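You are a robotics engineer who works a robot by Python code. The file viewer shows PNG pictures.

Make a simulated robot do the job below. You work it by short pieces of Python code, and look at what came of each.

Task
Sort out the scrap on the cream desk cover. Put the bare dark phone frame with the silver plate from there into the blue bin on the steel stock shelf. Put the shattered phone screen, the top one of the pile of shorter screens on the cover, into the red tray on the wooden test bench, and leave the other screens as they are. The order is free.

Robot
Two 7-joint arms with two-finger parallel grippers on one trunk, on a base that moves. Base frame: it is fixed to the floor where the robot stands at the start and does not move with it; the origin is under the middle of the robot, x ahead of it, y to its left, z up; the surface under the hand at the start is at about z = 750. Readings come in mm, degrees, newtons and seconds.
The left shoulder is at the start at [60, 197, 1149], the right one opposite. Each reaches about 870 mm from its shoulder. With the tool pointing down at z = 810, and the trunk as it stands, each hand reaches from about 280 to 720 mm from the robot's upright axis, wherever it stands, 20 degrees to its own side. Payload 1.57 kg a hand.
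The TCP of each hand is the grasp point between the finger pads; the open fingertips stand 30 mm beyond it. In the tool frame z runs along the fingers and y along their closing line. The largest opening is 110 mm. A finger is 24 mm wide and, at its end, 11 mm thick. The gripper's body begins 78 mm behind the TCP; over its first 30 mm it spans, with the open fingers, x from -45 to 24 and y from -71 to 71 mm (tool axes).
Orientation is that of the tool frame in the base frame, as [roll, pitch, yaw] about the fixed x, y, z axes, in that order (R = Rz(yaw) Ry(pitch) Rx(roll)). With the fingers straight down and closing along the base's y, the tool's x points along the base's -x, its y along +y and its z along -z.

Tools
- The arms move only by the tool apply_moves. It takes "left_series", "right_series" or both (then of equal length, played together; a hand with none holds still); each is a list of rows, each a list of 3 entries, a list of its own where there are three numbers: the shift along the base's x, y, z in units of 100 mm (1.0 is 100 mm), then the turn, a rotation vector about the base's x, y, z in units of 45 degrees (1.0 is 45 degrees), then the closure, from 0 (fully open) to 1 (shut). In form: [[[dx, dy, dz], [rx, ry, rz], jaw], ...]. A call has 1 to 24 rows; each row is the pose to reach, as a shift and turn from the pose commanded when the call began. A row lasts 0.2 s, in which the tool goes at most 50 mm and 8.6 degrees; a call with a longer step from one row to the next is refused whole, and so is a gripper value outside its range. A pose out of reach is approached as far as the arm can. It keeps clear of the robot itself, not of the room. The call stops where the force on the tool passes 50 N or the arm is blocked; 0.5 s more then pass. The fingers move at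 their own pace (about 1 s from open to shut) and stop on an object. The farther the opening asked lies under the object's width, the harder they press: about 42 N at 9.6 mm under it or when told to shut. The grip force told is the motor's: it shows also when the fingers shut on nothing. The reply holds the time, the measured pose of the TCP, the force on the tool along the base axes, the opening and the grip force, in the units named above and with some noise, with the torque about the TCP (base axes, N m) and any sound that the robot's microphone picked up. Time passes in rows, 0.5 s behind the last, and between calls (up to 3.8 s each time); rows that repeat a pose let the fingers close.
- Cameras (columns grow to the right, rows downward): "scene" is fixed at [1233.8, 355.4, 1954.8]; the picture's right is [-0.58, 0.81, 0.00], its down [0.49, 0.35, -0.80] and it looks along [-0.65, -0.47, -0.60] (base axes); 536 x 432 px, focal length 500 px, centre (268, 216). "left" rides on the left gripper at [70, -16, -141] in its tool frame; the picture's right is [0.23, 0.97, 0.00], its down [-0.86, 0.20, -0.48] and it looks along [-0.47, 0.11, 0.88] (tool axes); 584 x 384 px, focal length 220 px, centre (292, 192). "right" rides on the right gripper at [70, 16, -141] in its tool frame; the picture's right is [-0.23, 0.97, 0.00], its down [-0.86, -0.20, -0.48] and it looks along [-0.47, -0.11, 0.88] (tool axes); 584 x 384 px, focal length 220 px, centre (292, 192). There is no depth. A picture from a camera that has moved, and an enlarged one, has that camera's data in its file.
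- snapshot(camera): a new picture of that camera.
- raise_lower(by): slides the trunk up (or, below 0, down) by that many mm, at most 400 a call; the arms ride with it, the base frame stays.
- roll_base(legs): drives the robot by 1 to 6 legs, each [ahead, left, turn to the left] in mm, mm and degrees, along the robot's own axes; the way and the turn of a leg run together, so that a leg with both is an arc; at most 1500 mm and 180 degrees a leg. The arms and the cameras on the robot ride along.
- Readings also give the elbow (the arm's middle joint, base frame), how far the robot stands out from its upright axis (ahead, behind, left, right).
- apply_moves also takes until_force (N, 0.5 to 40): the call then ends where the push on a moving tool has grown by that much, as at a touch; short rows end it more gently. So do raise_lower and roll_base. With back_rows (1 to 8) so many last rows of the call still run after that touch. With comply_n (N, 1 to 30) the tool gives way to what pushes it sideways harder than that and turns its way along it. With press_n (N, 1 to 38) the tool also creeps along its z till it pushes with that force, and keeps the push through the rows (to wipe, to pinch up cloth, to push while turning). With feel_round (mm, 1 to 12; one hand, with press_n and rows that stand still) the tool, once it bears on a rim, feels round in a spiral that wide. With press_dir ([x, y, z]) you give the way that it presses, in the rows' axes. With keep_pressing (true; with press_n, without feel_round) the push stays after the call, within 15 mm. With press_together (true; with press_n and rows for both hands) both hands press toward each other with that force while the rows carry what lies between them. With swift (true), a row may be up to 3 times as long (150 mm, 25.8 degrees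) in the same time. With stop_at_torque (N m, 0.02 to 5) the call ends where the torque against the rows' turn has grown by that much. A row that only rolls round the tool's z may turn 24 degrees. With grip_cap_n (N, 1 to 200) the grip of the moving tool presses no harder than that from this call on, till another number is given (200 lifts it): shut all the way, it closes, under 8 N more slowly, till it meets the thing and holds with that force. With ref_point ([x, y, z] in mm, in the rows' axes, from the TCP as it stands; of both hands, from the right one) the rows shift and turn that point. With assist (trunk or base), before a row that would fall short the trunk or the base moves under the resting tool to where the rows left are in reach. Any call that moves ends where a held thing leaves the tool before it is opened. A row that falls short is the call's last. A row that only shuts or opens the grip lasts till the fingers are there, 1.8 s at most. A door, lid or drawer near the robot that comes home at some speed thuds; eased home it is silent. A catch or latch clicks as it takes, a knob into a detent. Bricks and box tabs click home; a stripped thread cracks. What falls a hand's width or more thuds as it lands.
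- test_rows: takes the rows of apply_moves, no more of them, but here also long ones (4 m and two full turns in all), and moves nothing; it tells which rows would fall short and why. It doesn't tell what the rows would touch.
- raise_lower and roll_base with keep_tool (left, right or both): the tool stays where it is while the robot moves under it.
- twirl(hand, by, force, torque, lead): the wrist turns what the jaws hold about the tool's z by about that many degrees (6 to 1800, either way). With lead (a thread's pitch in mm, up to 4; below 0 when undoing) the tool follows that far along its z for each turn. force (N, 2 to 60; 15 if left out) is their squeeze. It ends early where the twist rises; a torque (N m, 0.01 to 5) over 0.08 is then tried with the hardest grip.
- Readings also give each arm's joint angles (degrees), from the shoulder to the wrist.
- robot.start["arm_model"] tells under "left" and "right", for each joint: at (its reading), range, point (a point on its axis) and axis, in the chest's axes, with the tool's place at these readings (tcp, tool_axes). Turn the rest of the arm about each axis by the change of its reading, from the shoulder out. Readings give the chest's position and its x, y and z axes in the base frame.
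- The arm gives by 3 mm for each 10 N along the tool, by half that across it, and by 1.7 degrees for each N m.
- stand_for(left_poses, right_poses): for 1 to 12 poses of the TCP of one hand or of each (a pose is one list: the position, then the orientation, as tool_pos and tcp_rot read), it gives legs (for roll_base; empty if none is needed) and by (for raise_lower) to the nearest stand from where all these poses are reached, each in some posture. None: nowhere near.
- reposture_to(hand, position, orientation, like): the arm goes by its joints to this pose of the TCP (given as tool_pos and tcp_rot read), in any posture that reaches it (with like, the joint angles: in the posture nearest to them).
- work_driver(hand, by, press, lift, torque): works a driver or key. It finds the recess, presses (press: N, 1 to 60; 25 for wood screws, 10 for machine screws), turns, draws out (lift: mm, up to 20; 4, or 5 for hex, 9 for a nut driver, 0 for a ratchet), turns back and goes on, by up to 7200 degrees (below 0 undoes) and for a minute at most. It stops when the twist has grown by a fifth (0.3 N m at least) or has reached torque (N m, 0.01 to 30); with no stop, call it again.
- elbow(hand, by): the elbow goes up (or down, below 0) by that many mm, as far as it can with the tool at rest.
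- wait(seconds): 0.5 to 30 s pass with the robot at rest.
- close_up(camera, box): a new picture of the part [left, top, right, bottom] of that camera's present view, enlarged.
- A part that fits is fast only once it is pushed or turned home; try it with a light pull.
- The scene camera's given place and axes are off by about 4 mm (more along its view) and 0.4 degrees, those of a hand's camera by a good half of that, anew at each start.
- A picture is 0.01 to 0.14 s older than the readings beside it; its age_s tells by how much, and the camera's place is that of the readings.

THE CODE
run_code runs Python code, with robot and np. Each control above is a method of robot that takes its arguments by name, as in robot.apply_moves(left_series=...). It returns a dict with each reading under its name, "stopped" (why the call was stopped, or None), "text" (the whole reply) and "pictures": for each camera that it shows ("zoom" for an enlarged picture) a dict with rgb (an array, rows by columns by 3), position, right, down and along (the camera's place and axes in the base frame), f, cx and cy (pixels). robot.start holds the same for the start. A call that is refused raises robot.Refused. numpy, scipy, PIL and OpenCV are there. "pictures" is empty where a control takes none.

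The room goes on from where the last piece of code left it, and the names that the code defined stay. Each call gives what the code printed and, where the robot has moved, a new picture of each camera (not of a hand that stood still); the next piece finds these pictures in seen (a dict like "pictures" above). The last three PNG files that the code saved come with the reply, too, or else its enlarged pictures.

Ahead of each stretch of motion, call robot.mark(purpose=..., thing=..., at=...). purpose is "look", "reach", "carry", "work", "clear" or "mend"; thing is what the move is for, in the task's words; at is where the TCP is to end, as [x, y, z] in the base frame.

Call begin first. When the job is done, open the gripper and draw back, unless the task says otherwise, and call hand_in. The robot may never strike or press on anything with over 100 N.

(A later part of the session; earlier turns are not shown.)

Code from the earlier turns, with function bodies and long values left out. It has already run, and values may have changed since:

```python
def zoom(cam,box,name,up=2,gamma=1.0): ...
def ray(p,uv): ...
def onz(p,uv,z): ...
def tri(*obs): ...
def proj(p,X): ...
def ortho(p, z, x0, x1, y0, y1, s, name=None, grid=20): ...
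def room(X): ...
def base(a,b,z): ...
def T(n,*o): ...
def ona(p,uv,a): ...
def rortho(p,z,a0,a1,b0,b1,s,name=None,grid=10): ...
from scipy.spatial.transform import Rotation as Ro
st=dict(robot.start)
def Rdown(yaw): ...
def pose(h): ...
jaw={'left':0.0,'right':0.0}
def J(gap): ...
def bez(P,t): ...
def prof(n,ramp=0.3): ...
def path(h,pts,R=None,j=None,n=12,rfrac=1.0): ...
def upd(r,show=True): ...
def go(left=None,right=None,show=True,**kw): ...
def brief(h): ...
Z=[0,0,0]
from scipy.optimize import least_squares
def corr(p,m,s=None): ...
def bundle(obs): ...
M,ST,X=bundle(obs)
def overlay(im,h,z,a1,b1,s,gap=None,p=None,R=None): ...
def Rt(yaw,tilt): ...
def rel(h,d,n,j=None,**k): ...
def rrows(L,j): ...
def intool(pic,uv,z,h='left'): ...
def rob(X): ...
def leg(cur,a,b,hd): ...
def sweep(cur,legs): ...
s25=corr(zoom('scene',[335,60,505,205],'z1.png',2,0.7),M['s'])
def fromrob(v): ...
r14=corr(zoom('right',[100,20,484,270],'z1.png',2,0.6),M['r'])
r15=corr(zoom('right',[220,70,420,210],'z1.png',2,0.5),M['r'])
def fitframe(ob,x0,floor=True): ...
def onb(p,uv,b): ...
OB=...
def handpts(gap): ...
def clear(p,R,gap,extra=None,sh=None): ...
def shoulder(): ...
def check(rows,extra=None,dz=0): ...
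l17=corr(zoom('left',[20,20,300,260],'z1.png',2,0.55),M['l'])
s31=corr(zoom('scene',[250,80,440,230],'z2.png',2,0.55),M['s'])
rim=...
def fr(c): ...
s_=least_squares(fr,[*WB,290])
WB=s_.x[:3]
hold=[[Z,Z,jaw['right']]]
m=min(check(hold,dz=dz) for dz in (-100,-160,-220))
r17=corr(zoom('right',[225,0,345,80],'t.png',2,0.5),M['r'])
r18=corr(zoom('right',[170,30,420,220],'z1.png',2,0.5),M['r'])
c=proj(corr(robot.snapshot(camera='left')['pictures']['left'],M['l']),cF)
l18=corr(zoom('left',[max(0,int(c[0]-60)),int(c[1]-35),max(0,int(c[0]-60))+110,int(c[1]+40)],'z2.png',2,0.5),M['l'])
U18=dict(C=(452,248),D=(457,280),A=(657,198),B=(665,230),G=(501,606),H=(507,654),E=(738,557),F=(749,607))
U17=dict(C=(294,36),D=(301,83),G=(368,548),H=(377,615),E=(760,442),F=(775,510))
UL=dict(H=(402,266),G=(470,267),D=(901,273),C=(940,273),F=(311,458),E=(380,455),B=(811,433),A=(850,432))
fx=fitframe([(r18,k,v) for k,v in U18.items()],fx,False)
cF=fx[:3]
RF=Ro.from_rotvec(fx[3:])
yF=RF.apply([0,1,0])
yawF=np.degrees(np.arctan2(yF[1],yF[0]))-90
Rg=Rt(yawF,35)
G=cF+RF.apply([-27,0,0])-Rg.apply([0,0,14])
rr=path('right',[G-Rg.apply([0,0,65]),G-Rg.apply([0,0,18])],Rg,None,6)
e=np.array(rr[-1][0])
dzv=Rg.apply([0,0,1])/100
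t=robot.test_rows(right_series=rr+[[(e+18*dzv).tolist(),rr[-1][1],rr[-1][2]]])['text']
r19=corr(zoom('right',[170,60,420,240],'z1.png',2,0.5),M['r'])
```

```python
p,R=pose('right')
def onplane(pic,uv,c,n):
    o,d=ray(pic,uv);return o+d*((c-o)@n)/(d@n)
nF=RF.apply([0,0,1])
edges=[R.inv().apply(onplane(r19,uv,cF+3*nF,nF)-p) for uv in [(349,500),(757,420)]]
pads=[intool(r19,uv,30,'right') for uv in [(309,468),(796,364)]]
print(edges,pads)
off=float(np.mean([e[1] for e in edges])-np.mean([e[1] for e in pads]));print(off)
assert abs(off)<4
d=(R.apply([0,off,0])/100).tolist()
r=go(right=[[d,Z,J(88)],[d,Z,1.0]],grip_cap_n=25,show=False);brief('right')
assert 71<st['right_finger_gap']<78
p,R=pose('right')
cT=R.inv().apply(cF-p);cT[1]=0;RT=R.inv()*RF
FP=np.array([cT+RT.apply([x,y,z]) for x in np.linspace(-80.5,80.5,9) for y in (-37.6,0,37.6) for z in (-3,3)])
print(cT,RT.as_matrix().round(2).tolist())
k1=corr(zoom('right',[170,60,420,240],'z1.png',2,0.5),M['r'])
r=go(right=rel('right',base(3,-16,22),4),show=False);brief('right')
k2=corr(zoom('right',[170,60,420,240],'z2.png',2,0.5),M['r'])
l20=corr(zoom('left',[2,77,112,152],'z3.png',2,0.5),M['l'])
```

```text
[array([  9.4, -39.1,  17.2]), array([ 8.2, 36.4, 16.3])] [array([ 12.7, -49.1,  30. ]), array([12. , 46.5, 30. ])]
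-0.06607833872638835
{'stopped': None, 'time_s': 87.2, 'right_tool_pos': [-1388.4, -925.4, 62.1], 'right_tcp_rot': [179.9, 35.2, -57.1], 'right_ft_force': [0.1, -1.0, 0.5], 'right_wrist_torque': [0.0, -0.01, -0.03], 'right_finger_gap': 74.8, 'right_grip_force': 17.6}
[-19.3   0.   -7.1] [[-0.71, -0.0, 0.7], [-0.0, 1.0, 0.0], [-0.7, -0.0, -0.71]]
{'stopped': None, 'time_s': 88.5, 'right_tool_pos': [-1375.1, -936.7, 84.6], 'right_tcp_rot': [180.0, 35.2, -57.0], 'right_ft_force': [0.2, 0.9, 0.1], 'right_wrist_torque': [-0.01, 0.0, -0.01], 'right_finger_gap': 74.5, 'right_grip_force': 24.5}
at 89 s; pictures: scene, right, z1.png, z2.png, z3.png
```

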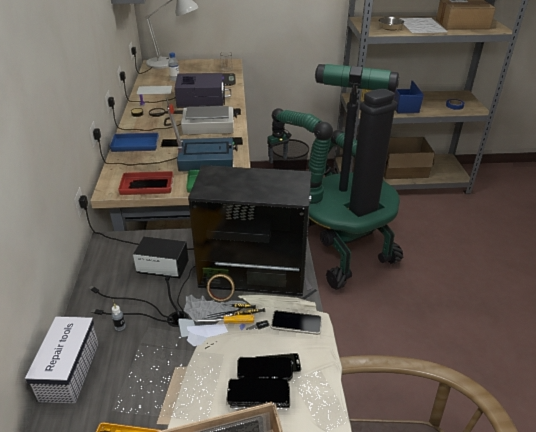

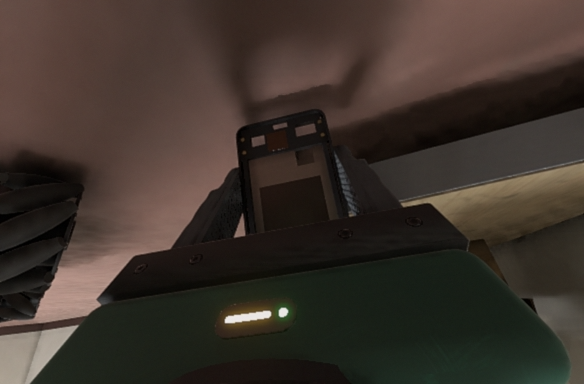

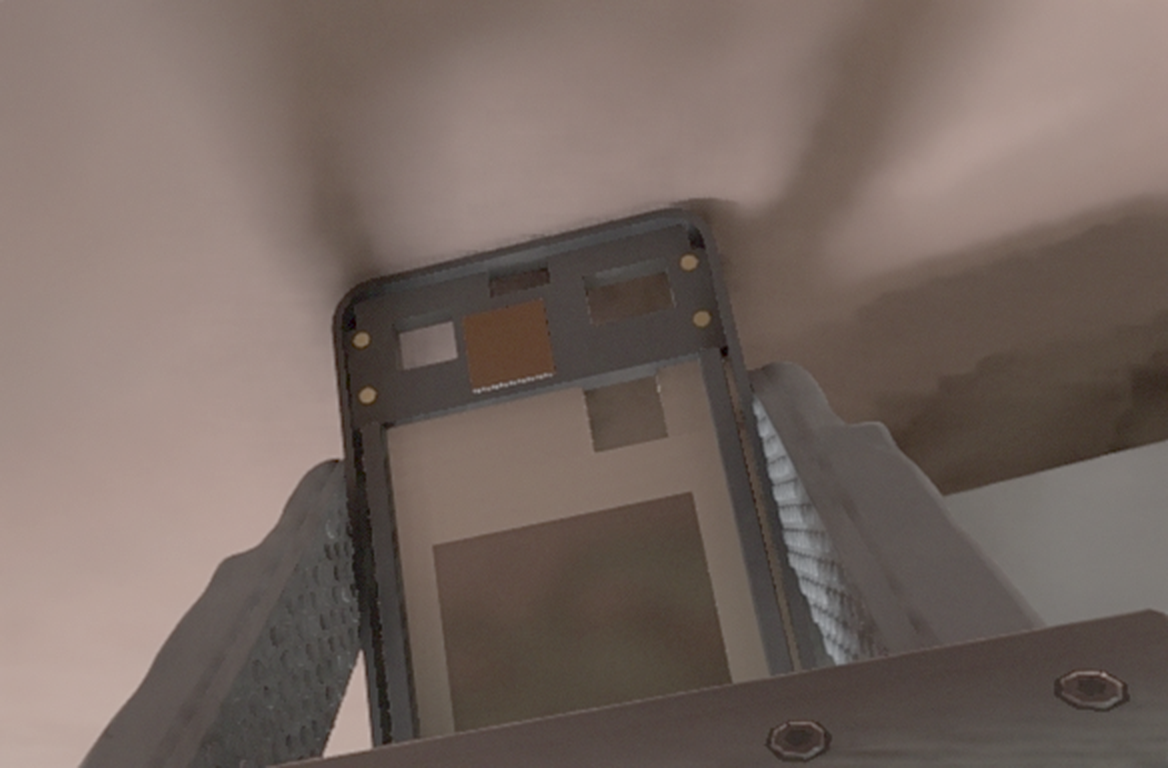

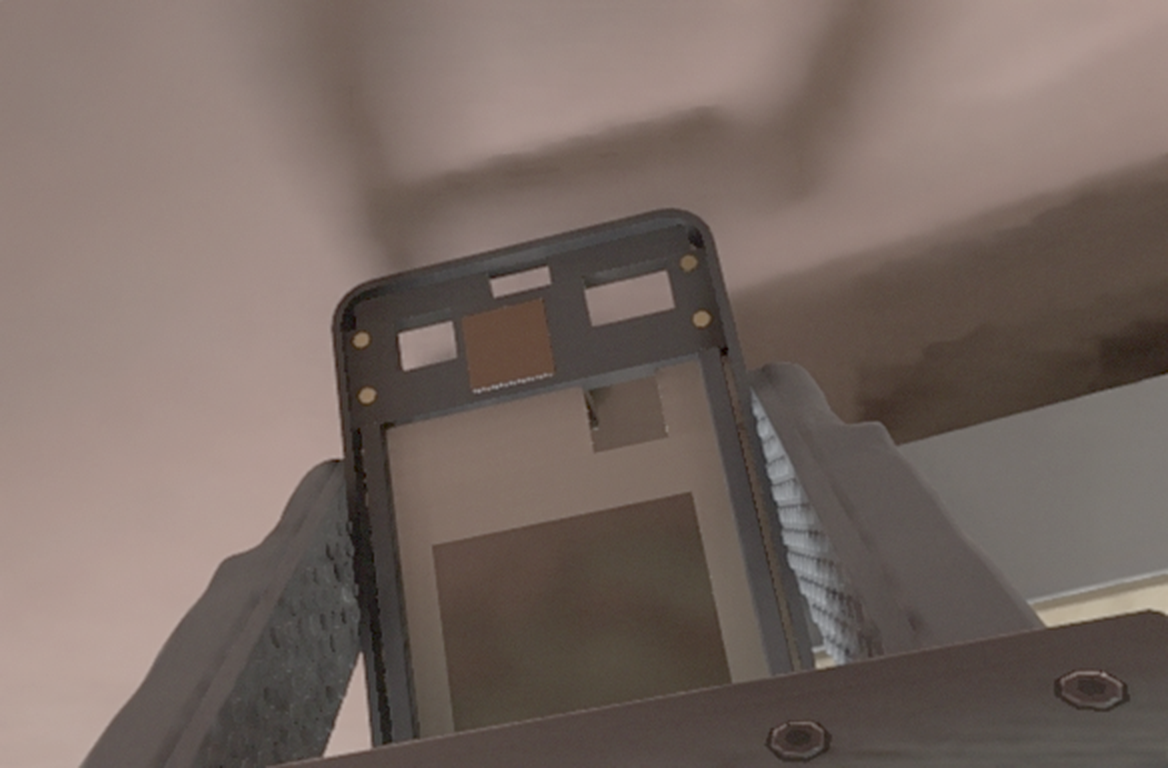

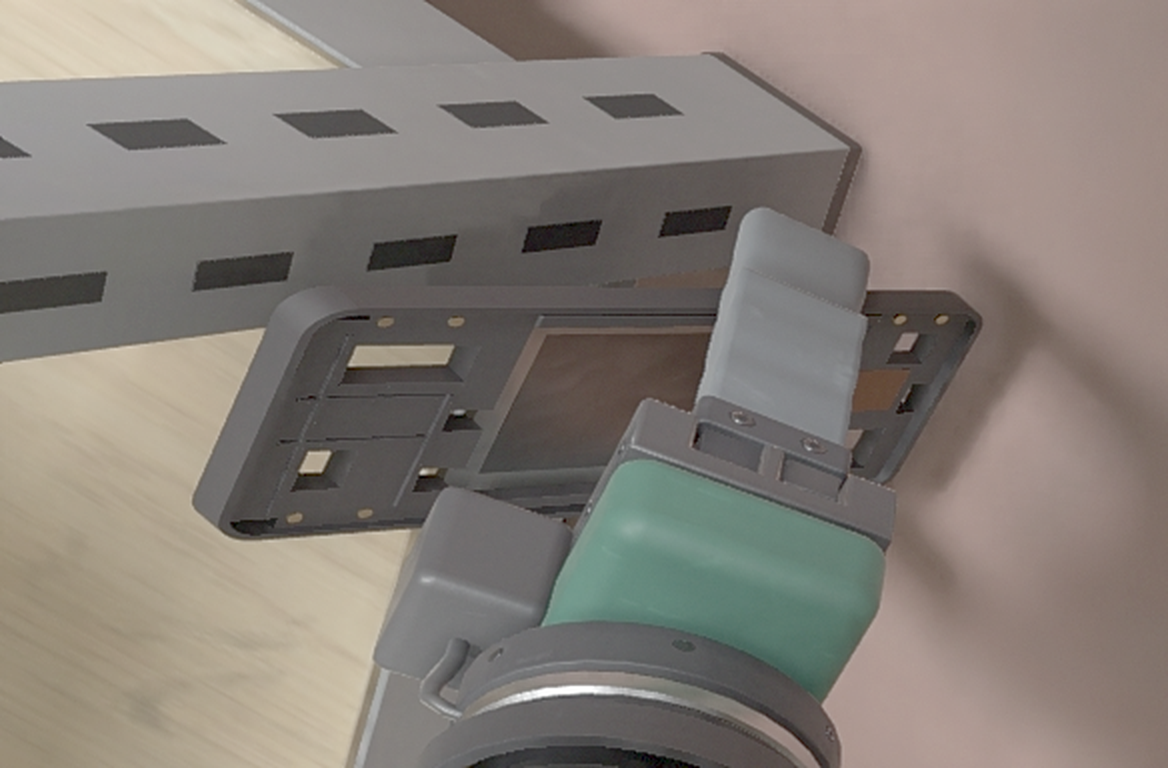

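```python
hold=[[Z,Z,1.0]]
m=min(check(hold,FP,dz) for dz in (40,120,220,320))
assert m>10
robot.mark(purpose='carry',thing='bare dark phone frame with the silver plate',at=base(-1815,552,630).tolist())
r=upd(robot.raise_lower(by=320))
Rb=lambda th_: Rt(39,-th_)
def prof(n,ramp=0.2):
    t=(np.arange(n)+.5)/n; v=np.minimum(1,np.minimum(t,1-t)/ramp); s=np.cumsum(v); return s/s[-1]
rr=path('right',[base(-1430,40,480),base(-1400,350,700),base(-1520,500,800)],Rb(42),1.0,24)
print(max(np.linalg.norm(np.diff([r_[0] for r_ in rr],axis=0),axis=1))*100,max(np.linalg.norm(np.diff([r_[1] for r_ in rr],axis=0),axis=1))*45)
for i,rw in enumerate(rr):
    print(i+1,room(pose('right')[0]+100*np.array(rw[0])),end=' ');check([rw],FP)
print(robot.test_rows(right_series=rr)['text'])
```

```text
{'post': (15, 1), 'low': (14, 1), 'mid': (88, 1), 'floor': (62, 1), 'waste': (51, 1)}
{'post': (15, 1), 'low': (57, 1), 'mid': (84, 1), 'waste': (63, 1)}
{'post': (15, 1), 'mid': (93, 1), 'waste': (97, 1)}
{'post': (15, 1), 'mid': (55, 1)}
time_s: 93.1
left_tool_pos: [-766.3, -1011.8, 890.7]
left_tcp_rot: [-179.5, -0.1, 66.4]
left_ft_force: [0.4, -0.3, -0.5]
left_wrist_torque: [-0.02, -0.03, -0.02]
left_finger_gap: 82.1
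left_grip_force: 0.0
left_joint angles: [12.0, -16.7, -1.2, 117.2, 0.2, 79.5, -13.3]
left_elbow: [-708.3, -706.7, 1157.3]
right_tool_pos: [-1376.1, -937.4, 404.0]
right_tcp_rot: [179.9, 35.2, -57.0]
right_ft_force: [-0.3, 0.2, -0.3]
right_wrist_torque: [0.0, 0.02, -0.02]
right_finger_gap: 74.5
right_grip_force: 24.6
right_joint angles: [3.2, 82.6, 1.5, 66.9, -38.3, 56.9, 149.7]
right_elbow: [-1218.2, -882.6, 854.3]
trunk travel left (down, up): [-344.0, 646.0]
robot x, y, heading: [-875.6, -625.7, -113.4]
stands out: [620.0, 322.0, 313.0, 383.0]
chest position: [-878.3, -627.1, 847.7]
chest axes: [[-0.3983, -0.9173, -0.002], [0.9173, -0.3983, 0.0001], [-0.0009, -0.0018, 1.0]]
35.41247577664058 5.673782417026093
1 [-1656.1   136.2   405.1] {'post': (16, 1), 'mid': (55, 1)}
2 [-1646.3   132.3   408.6] {'post': (18, 1), 'mid': (52, 1)}
3 [-1629.9   126.9   415. ] {'post': (16, 1), 'mid': (46, 1)}
4 [-1607.    121.4   425.4] {'post': (16, 1), 'mid': (37, 1)}
5 [-1578.1   118.9   441.5] {'post': (25, 1), 'mid': (29, 1)}
6 [-1549.2   122.3   461.6] {'post': (32, 1), 'mid': (53, 1)}
7 [-1523.7   132.1   484.1] {'post': (50, 1), 'mid': (57, 1)}
8 [-1502.4   147.1   508. ] {'post': (64, 1), 'mid': (64, 1)}
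9 [-1485.3   166.3   532.3] {'post': (73, 1), 'mid': (76, 1)}
10 [-1472.1   188.4   556.6] {'post': (82, 1), 'mid': (86, 1)}
11 [-1462.5   212.6   580.6] {'post': (90, 1), 'mid': (86, 1)}
12 [-1455.9   238.3   604.1] {'post': (98, 1), 'mid': (90, 1)}
13 [-1452.1   264.9   627.1] {'post': (111, 1), 'mid': (93, 1)}
14 [-1450.9   292.2   649.6] {'mid': (95, 1)}
15 [-1452.    320.    671.6] {'mid': (102, 1)}
16 [-1455.4   348.    692.9] {'mid': (110, 1)}
17 [-1461.1   376.1   713.8] {}
18 [-1469.2   404.    733.9] {}
19 [-1479.6   431.7   753.4] {}
20 [-1491.8   457.1   771. ] {'binN': (118, 1), 'binL': (118, 1)}
21 [-1503.1   476.3   784.1] {'binN': (112, 1), 'binL': (114, 1)}
22 [-1512.1   489.6   793.1] {'binN': (109, 1), 'binL': (110, 1)}
23 [-1518.    497.4   798.3] {'yellow': (118, 1), 'binN': (108, 1), 'binL': (109, 1)}
24 [-1520.   500.   800.] {'yellow': (117, 1), 'binN': (107, 1), 'binL': (108, 1)}
right hand would fall short: row 10, 11, 12, 13, 14, 15, 16, 17, 18, 19, 20, 21, 22, 23, 24 (row 10: joint 4 at its end (1 is at the shoulder); short by 7.0 mm and 1.0 degrees; another posture of the arm reaches the last pose; with assist the robot looks for a place from which the rows are in reach)
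at 93 s; pictures: scene, right, left
```

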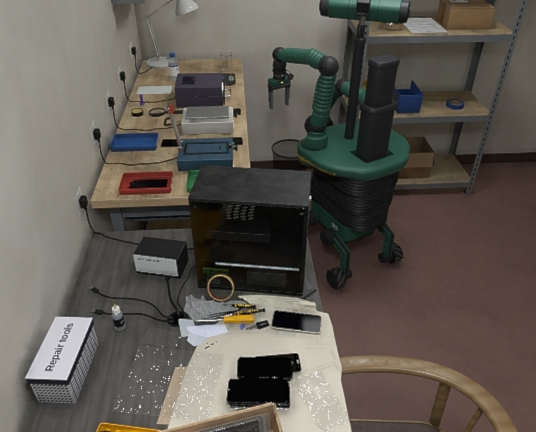

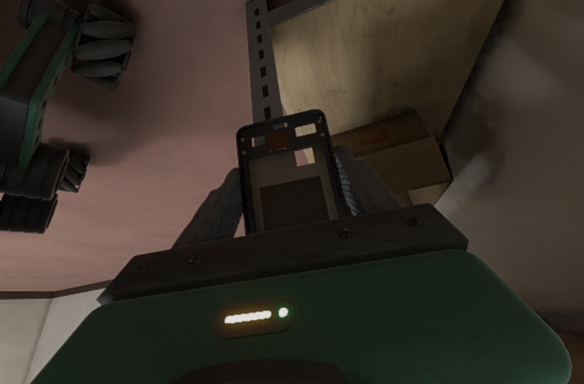

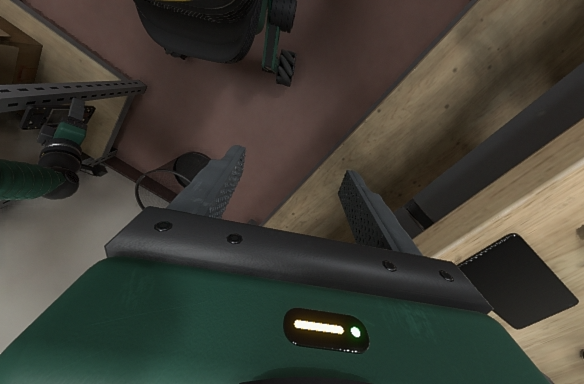

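```python
def path2(h,pts,Rfun,j,n):
    rows=path(h,pts,None,j,n);R0=pose(h)[1];E=Rfun(0).inv()*R0
    for rw,s in zip(rows,prof(n)):
        Rs=Rfun(s)*Ro.from_rotvec(E.as_rotvec()*(1-s))
        rw[1]=(np.degrees((Rs*R0.inv()).as_rotvec())/45).tolist()
    return rows
Rf_=lambda s: Rt(np.interp(s,[0,.15,1],[123,121,39]),np.interp(s,[0,.12,.45,.62,1],[35,33,2,-4,-38]))
rr=path2('right',[base(-1470,20,420),base(-1430,230,600),base(-1470,520,790),base(-1620,548,800)],Rf_,1.0,24)
print(max(np.linalg.norm(np.diff([r_[0] for r_ in rr],axis=0),axis=1))*100,max(np.linalg.norm(np.diff([r_[1] for r_ in rr],axis=0),axis=1))*45)
p,R=pose('right')
for i,rw in enumerate(rr):
    q=p+100*np.array(rw[0]);w=q+(Ro.from_rotvec(np.radians(45*np.array(rw[1])))*R).apply([0,0,-243])
    print(i+1,room(q),round(np.linalg.norm(w-shoulder())),end=' ');check([rw],FP)
print(robot.test_rows(right_series=rr)['text'])
```

```text
39.7756262455007 7.022044749111135
1 [-1655.8   135.4   404.3] 557 {'post': (17, 1), 'mid': (56, 1)}
2 [-1645.1   129.2   405.6] 550 {'post': (23, 1), 'mid': (56, 1)}
3 [-1626.8   120.1   408.9] 537 {'post': (27, 1), 'mid': (56, 1)}
4 [-1600.4   110.9   416.5] 516 {'post': (35, 1), 'mid': (54, 1)}
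5 [-1567.1   107.7   432.4] 480 {'post': (38, 1), 'mid': (44, 1)}
6 [-1536.6   116.6   455.9] 433 {'post': (47, 1), 'mid': (48, 1)}
7 [-1513.9   135.4   482.5] 386 {'post': (58, 1), 'mid': (54, 1)}
8 [-1498.2   159.7   509.7] 344 {'post': (63, 1), 'mid': (57, 1), 'up': (119, 1)}
9 [-1487.6   187.1   536.5] 309 {'post': (59, 1), 'mid': (57, 1), 'up': (119, 1)}
10 [-1480.8   216.2   562.7] 282 {'post': (58, 1), 'mid': (74, 1)}
11 [-1477.1   246.4   588.3] 265 {'post': (54, 1), 'mid': (81, 1)}
12 [-1476.1   277.3   613.3] 265 {'post': (55, 1), 'mid': (79, 1)}
13 [-1477.4   308.7   637.7] 274 {'post': (68, 1), 'mid': (77, 1)}
14 [-1481.    340.4   661.5] 291 {'post': (94, 1), 'mid': (74, 1)}
15 [-1486.9   372.1   684.8] 309 {'mid': (76, 1)}
16 [-1495.3   403.8   707.3] 331 {'mid': (84, 1)}
17 [-1506.5   435.1   729. ] 354 {'mid': (98, 1), 'yellow': (111, 1), 'binN': (104, 1), 'binL': (104, 1)}
18 [-1521.2   465.8   749.7] 378 {'mid': (116, 1), 'yellow': (105, 1), 'binN': (84, 1), 'binL': (85, 1)}
19 [-1540.2   495.    768.8] 401 {'up': (110, 1), 'yellow': (95, 1), 'binN': (68, 1), 'binL': (76, 1)}
20 [-1563.3   519.7   784.3] 420 {'up': (92, 1), 'yellow': (81, 1), 'binN': (55, 1), 'binL': (64, 1), 'binR': (92, 1)}
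21 [-1585.7   535.5   793.7] 433 {'up': (80, 1), 'yellow': (80, 1), 'binN': (51, 1), 'binL': (56, 1), 'binR': (74, 1)}
22 [-1604.1   543.8   798.1] 439 {'up': (73, 1), 'yellow': (84, 1), 'binN': (53, 1), 'binL': (58, 1), 'binR': (68, 1)}
23 [-1616.    547.2   799.7] 442 {'up': (70, 1), 'yellow': (88, 1), 'binN': (56, 1), 'binL': (63, 1), 'binR': (68, 1)}
24 [-1620.   548.   800.] 443 {'up': (69, 1), 'yellow': (89, 1), 'binN': (58, 1), 'binL': (63, 1), 'binR': (65, 1)}
every row is in reach
at 93 s; pictures: scene
```

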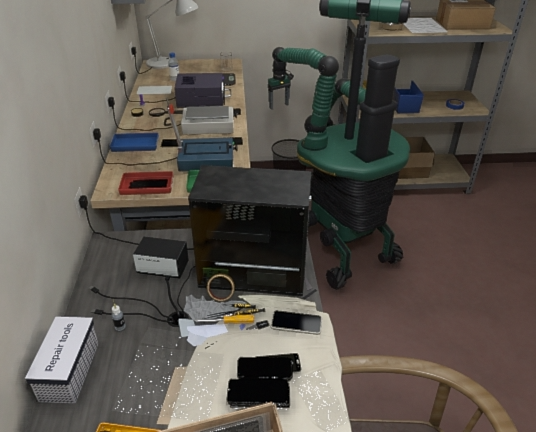

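```python
r=go(right=rr)
print('tcp',room(pose('right')[0]),'elbow',room(np.array(st['right_elbow'])))
r20=corr(zoom('right',[120,0,480,250],'z1.png',2,0.55),M['r'])
s32=corr(zoom('scene',[350,20,460,125],'z2.png',2,0.6),M['s'])
l21=corr(zoom('left',[0,0,200,200],'z3.png',2,0.55),M['l'])
```

```text
time_s: 99.1
left_tool_pos: [-767.2, -1011.8, 891.9]
left_tcp_rot: [-179.5, 0.0, 66.4]
left_ft_force: [0.0, -0.3, -0.2]
left_wrist_torque: [-0.02, 0.0, -0.02]
left_finger_gap: 82.1
left_grip_force: 0.1
left_joint angles: [12.0, -16.5, -1.2, 117.1, 0.2, 79.5, -13.3]
left_elbow: [-708.0, -708.5, 1155.8]
right_tool_pos: [-1603.4, -593.1, 801.0]
right_tcp_rot: [-179.9, -38.1, -141.4]
right_ft_force: [0.1, 0.4, 0.2]
right_wrist_torque: [-0.03, 0.06, -0.02]
right_finger_gap: 74.5
right_grip_force: 24.5
right_joint angles: [80.2, 19.5, -0.9, 103.2, 47.3, 42.7, 95.3]
right_elbow: [-1213.5, -572.7, 1133.2]
right joints allow a turn about the tool's z of: [80.0, -310.0]
trunk travel left (down, up): [-344.0, 646.0]
robot x, y, heading: [-875.6, -625.7, -113.4]
stands out: [355.0, 323.0, 312.0, 736.0]
chest position: [-878.6, -625.8, 848.5]
chest axes: [[-0.3983, -0.9173, -0.0006], [0.9173, -0.3983, 0.0014], [-0.0015, 0.0, 1.0]]
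tcp [-1619.3   548.1   801. ] elbow [-1303.5   318.6  1133.2]
at 99 s; pictures: scene, right, z1.png, z2.png, z3.png
```

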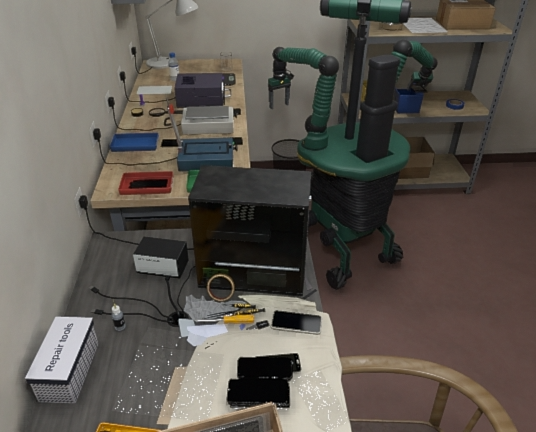

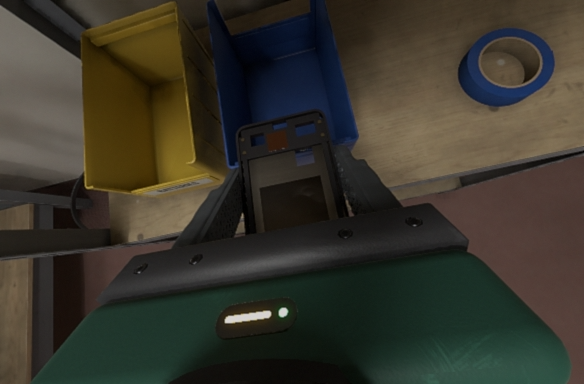

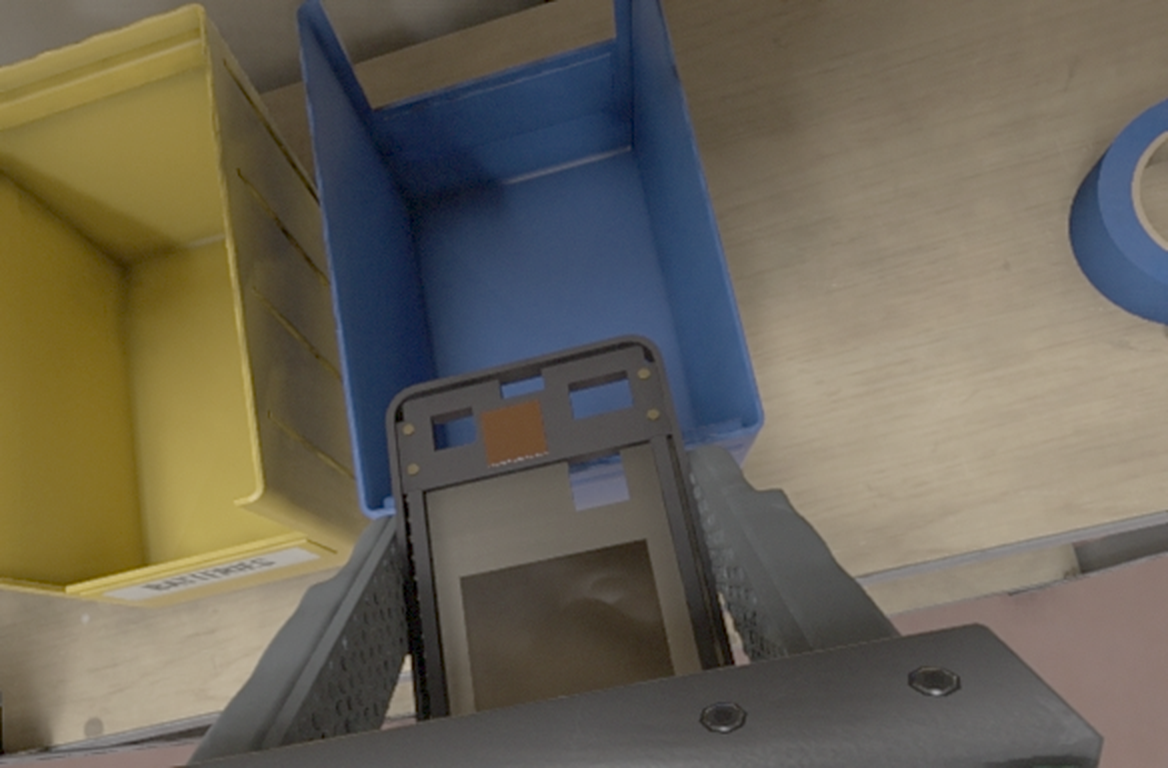

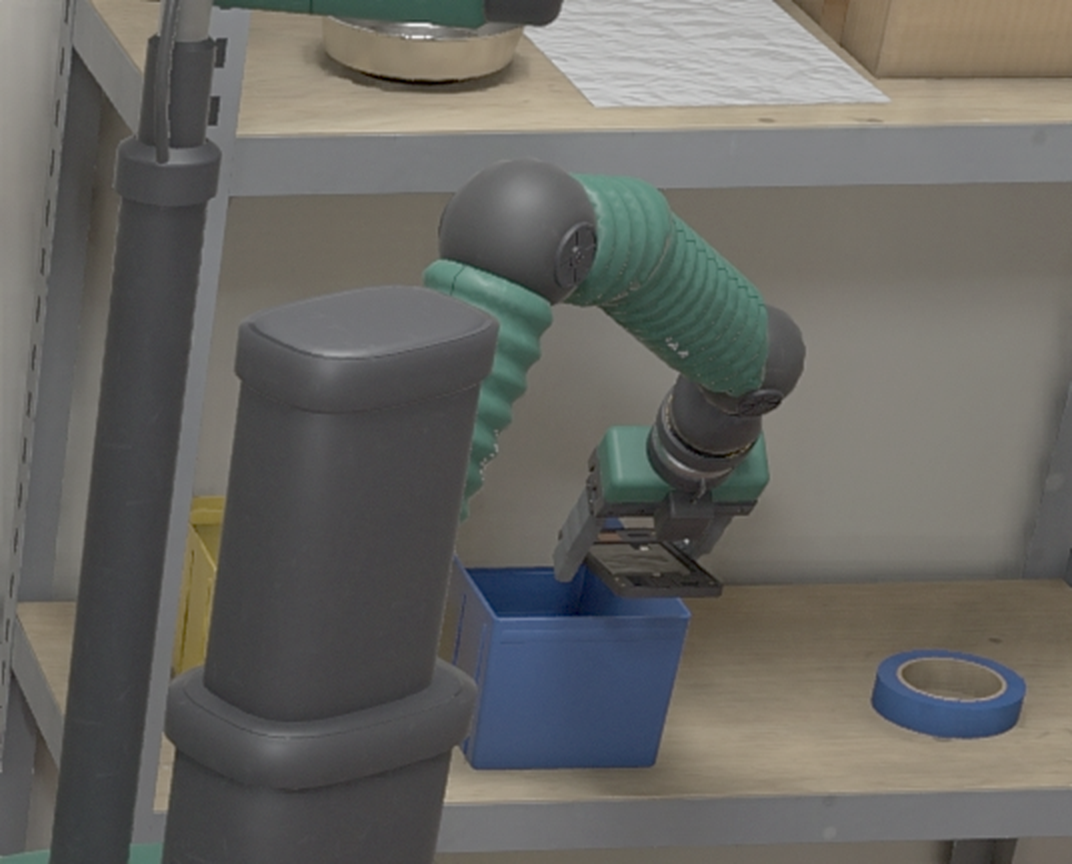

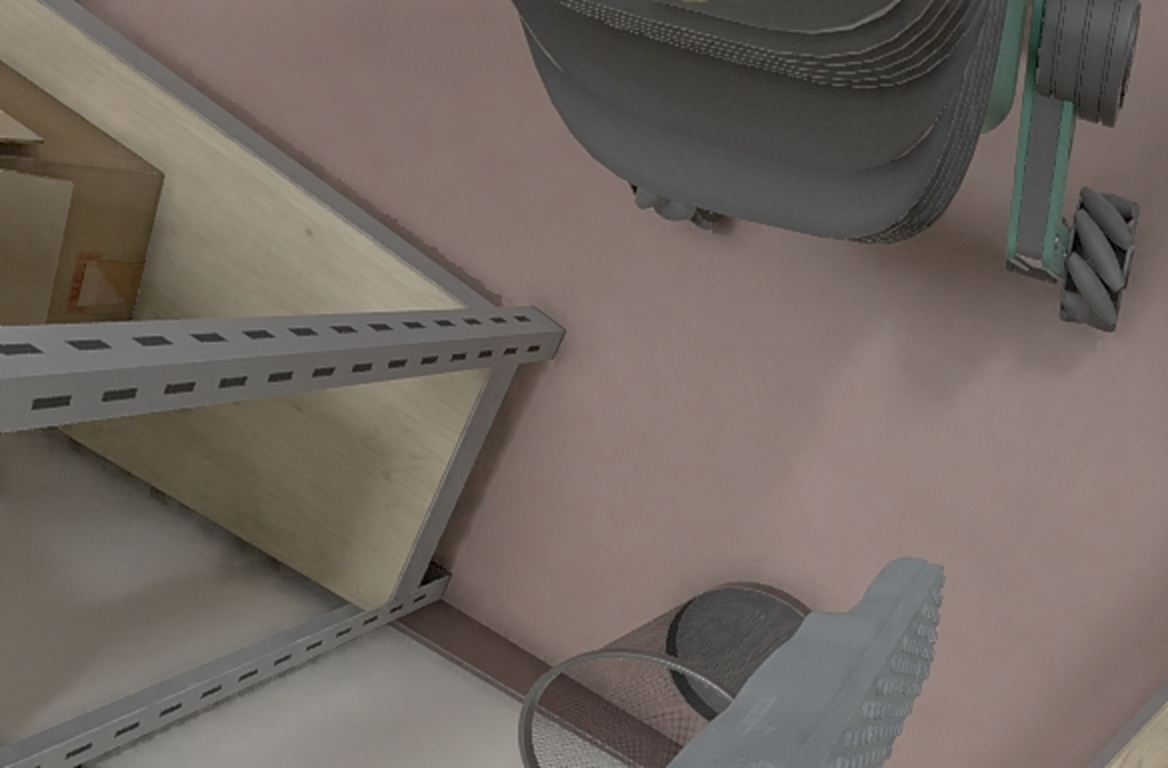

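```python
T('near-left rim',(s25,(415,210)),(r20,(364,519)),(r14,(309,355)));T('near-right rim',(s25,(558,207)),(r20,(765,427)),(r14,(142,315)))
T('far-left rim',(s25,(361,126)),(r20,(298,8)))
print('floor far',[room(onz(r20,uv,603)) for uv in [(414,211),(633,150),(437,372),(688,420)]])
OB.update(binN=(-1681,-1671,477,628,600,723),binL=(-1900,-1671,477,483,600,723),binR=(-1900,-1671,622,628,600,723),binF=(-1902,-1894,477,628,600,723))
for th_ in (33,35,37):
    for a in (-1815,-1825):
        R_=Rb(th_);z=603-R_.apply(np.vstack([FP,[[-12,0,30]]]))[:,2].min()
        pf=base(a,552,z);W=np.array([room(pf+R_.apply(q)) for q in FP])
        print(th_,a,round(z,1),'frame a',W[:,0].min().round(),W[:,0].max().round(),'z',W[:,2].min().round(),W[:,2].max().round(),{k:round(v) for k,v in clear(pf,R_,88,FP,shoulder()).items() if v<100})
```

```text
near-left rim [-1596.7  -680.2   725.8] room [-1668.9   476.2   725.8] [1.3 2.3 1.7]
near-right rim [-1691.3  -566.2   724.3] room [-1670.7   624.3   724.3] [2.2 2.8 0.6]
far-left rim [-1776.5  -823.7   725.3] room [-1899.    477.9   725.3] [2. 2.]
floor far [array([-1898.2,   483. ,   603. ]), array([-1898. ,   617.3,   603. ]), array([-1791.9,   480.7,   603. ]), array([-1728.7,   612.6,   603. ])]
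33 -1815 634.7 frame a -1874.0 -1716.0 z 611.0 650.0 {'mid': 1, 'up': 99, 'yellow': 52, 'binN': 28, 'binL': 9, 'binR': 10, 'binF': 20}
33 -1825 634.7 frame a -1884.0 -1726.0 z 611.0 650.0 {'mid': 1, 'yellow': 52, 'binN': 35, 'binL': 9, 'binR': 10, 'binF': 10}
35 -1815 634.5 frame a -1875.0 -1715.0 z 613.0 646.0 {'mid': 1, 'yellow': 52, 'binN': 22, 'binL': 9, 'binR': 10, 'binF': 19}
35 -1825 634.5 frame a -1885.0 -1725.0 z 613.0 646.0 {'mid': 1, 'yellow': 52, 'binN': 29, 'binL': 9, 'binR': 10, 'binF': 9}
37 -1815 634.2 frame a -1876.0 -1715.0 z 614.0 642.0 {'mid': 1, 'yellow': 52, 'binN': 16, 'binL': 9, 'binR': 10, 'binF': 18}
37 -1825 634.2 frame a -1886.0 -1725.0 z 614.0 642.0 {'mid': 1, 'yellow': 52, 'binN': 24, 'binL': 9, 'binR': 10, 'binF': 8}
at 99 s; pictures: none, as the robot has not moved
```

```python
OB.update(binL=(-1900,-1671,476,482,600,724),binR=(-1900,-1671,619,625,600,724))
rr=path('right',[base(-1760,550,765),base(-1818,550,770),base(-1817,550,700)],Rb(34),1.0,11)
for i,rw in enumerate(rr):
    print(i+1,room(pose('right')[0]+100*np.array(rw[0])),end=' ');check([rw],FP)
m=check(rr,FP)
t=robot.test_rows(right_series=rr+[[(np.array(rr[-1][0])+[0,0,-.72]).tolist(),rr[-1][1],1.0]])['text'];print(t)
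assert m>=13 and 'every row' in t
r=go(right=rr,show=False);brief('right');print('tcp',room(pose('right')[0]),'elbow',room(np.array(st['right_elbow'])))
r21=corr(zoom('right',[100,0,500,260],'z1.png',2,0.55),M['r'])
s33=corr(zoom('scene',[370,45,450,125],'z2.png',2,0.6),M['s'])
```

```text
1 [-1625.4   548.2   799.5] {'up': (68, 1), 'yellow': (86, 1), 'binN': (58, 1), 'binL': (60, 1), 'binR': (62, 1)}
2 [-1643.5   548.4   795. ] {'up': (71, 1), 'yellow': (76, 1), 'binN': (45, 1), 'binL': (48, 1), 'binR': (49, 1)}
3 [-1670.2   548.8   788.8] {'up': (59, 1), 'yellow': (68, 1), 'binN': (35, 1), 'binL': (38, 1), 'binR': (40, 1)}
4 [-1696.9   549.1   782.7] {'up': (43, 1), 'yellow': (66, 1), 'binN': (37, 1), 'binL': (33, 1), 'binR': (35, 1)}
5 [-1723.6   549.4   776.7] {'up': (33, 1), 'yellow': (64, 1), 'binN': (48, 1), 'binL': (29, 1), 'binR': (30, 1), 'binF': (116, 1)}
6 [-1750.2   549.6   770. ] {'up': (26, 1), 'yellow': (62, 1), 'binN': (46, 1), 'binL': (24, 1), 'binR': (26, 1), 'binF': (88, 1)}
7 [-1776.1   549.8   761.3] {'up': (25, 1), 'yellow': (61, 1), 'binN': (43, 1), 'binL': (20, 1), 'binR': (22, 1), 'binF': (61, 1)}
8 [-1799.6   549.9   747.5] {'mid': (114, 1), 'up': (31, 1), 'yellow': (61, 1), 'binN': (36, 1), 'binL': (19, 1), 'binR': (21, 1), 'binF': (35, 1)}
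9 [-1814.1   550.    724.6] {'mid': (91, 1), 'up': (45, 1), 'wall': (116, 1), 'yellow': (57, 1), 'binN': (34, 1), 'binL': (18, 1), 'binR': (19, 1), 'binF': (20, 1)}
10 [-1816.9   550.    706.2] {'mid': (73, 1), 'up': (57, 1), 'wall': (113, 1), 'yellow': (56, 1), 'binN': (36, 1), 'binL': (14, 1), 'binR': (16, 1), 'binF': (17, 1)}
11 [-1817.   550.   700.] {'mid': (66, 1), 'up': (61, 1), 'wall': (113, 1), 'yellow': (56, 1), 'binN': (36, 1), 'binL': (14, 1), 'binR': (16, 1), 'binF': (17, 1)}
{'mid': (66, 11), 'up': (25, 7), 'wall': (113, 10), 'yellow': (56, 10), 'binN': (34, 9), 'binL': (14, 10), 'binR': (16, 11), 'binF': (17, 10)}
every row is in reach
{'stopped': None, 'time_s': 101.8, 'right_tool_pos': [-1757.8, -715.4, 699.5], 'right_tcp_rot': [179.8, -34.1, -140.6], 'right_ft_force': [-0.3, 0.4, -0.5], 'right_wrist_torque': [-0.03, -0.01, 0.02], 'right_finger_gap': 74.5, 'right_grip_force': 24.6}
tcp [-1816.3   550.2   699.5] elbow [-1444.    364.7  1002.2]
at 102 s; pictures: scene, right, z1.png, z2.png
```

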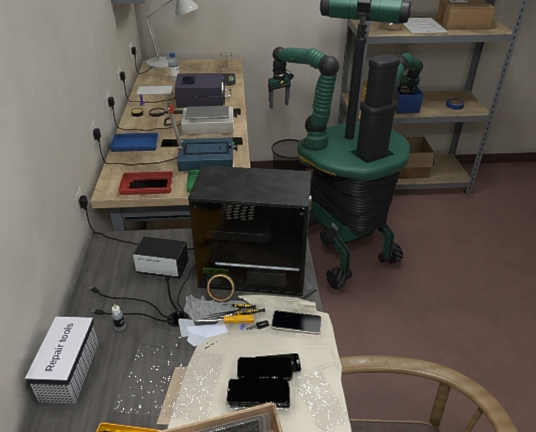

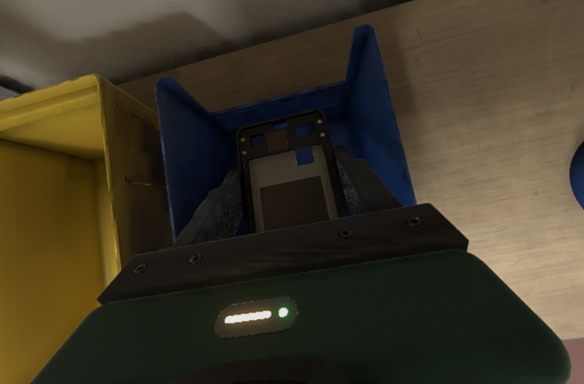

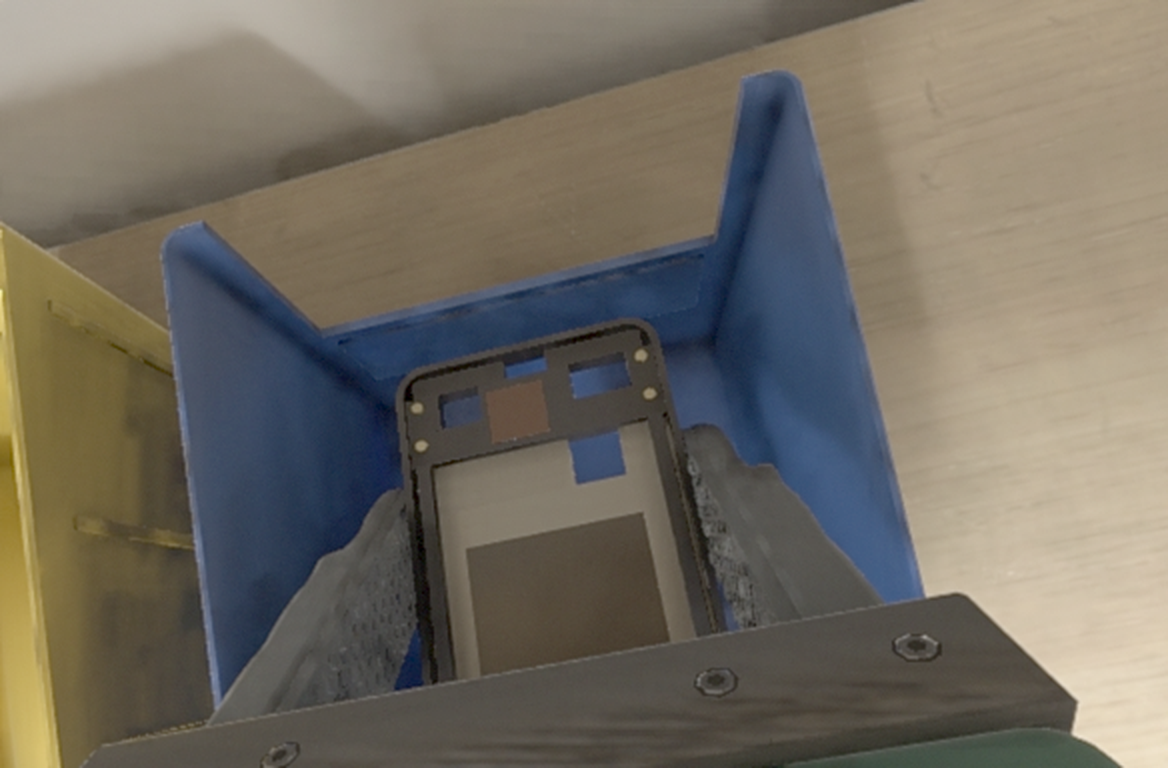

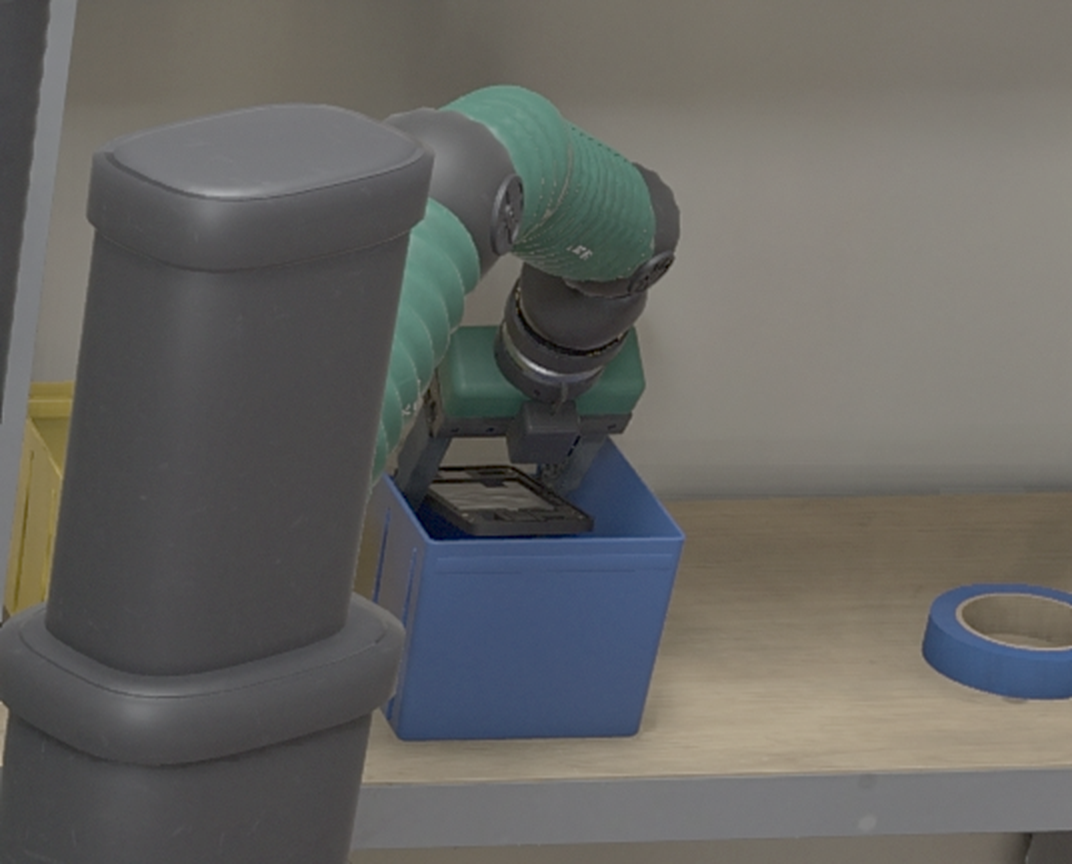

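```python
rims=[room(onz(r21,uv,724)) for uv in [(165,280),(210,660),(806,110),(917,570)]];print(rims)
T('floor corner',(r20,(633,150)),(r21,(716,342)))
off=float(np.mean([q[1] for q in rims])-room(pose('right')[0])[1]);print(off)
assert abs(off)<6
r=go(right=rel('right',base(0,off,-52),6),show=False);brief('right')
assert np.linalg.norm(st['right_ft_force'])<2.5
r=go(right=[[[0,0,-0.015*(i+1)],Z,1.0] for i in range(16)],until_force=2.0,show=False);brief('right');print(room(pose('right')[0]))
r22=corr(zoom('right',[100,0,500,260],'z1.png',2,0.55),M['r'])
s34=corr(zoom('scene',[370,45,450,125],'z2.png',2,0.6),M['s'])
```

```text
[array([-1892.,   473.,   724.]), array([-1802.4,   472.3,   724. ]), array([-1892.5,   621.2,   724. ]), array([-1793.6,   620.8,   724. ])]
floor corner [-1859.5  -712.8   607.8] room [-1893.7   616.3   607.8] [0.3 0.3]
-3.396305894788611
{'stopped': None, 'time_s': 103.8, 'right_tool_pos': [-1756.6, -719.9, 647.9], 'right_tcp_rot': [179.8, -34.1, -140.6], 'right_ft_force': [0.1, 0.0, -1.0], 'right_wrist_torque': [0.01, 0.01, -0.04], 'right_finger_gap': 74.5, 'right_grip_force': 24.4}
{'stopped': "stopped in row 12 (right hand): the force on the tool changed by as much as was asked; the commanded pose now lies on the row's line, as far along as the tool got", 'time_s': 106.6, 'right_tool_pos': [-1755.8, -717.9, 634.9], 'right_tcp_rot': [179.8, -34.1, -140.6], 'right_ft_force': [-0.2, -1.1, 0.9], 'right_wrist_torque': [-0.11, 0.02, -0.01], 'right_finger_gap': 74.5, 'right_grip_force': 24.2}
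[-1816.3   547.    634.9]
at 107 s; pictures: scene, right, z1.png, z2.png
```

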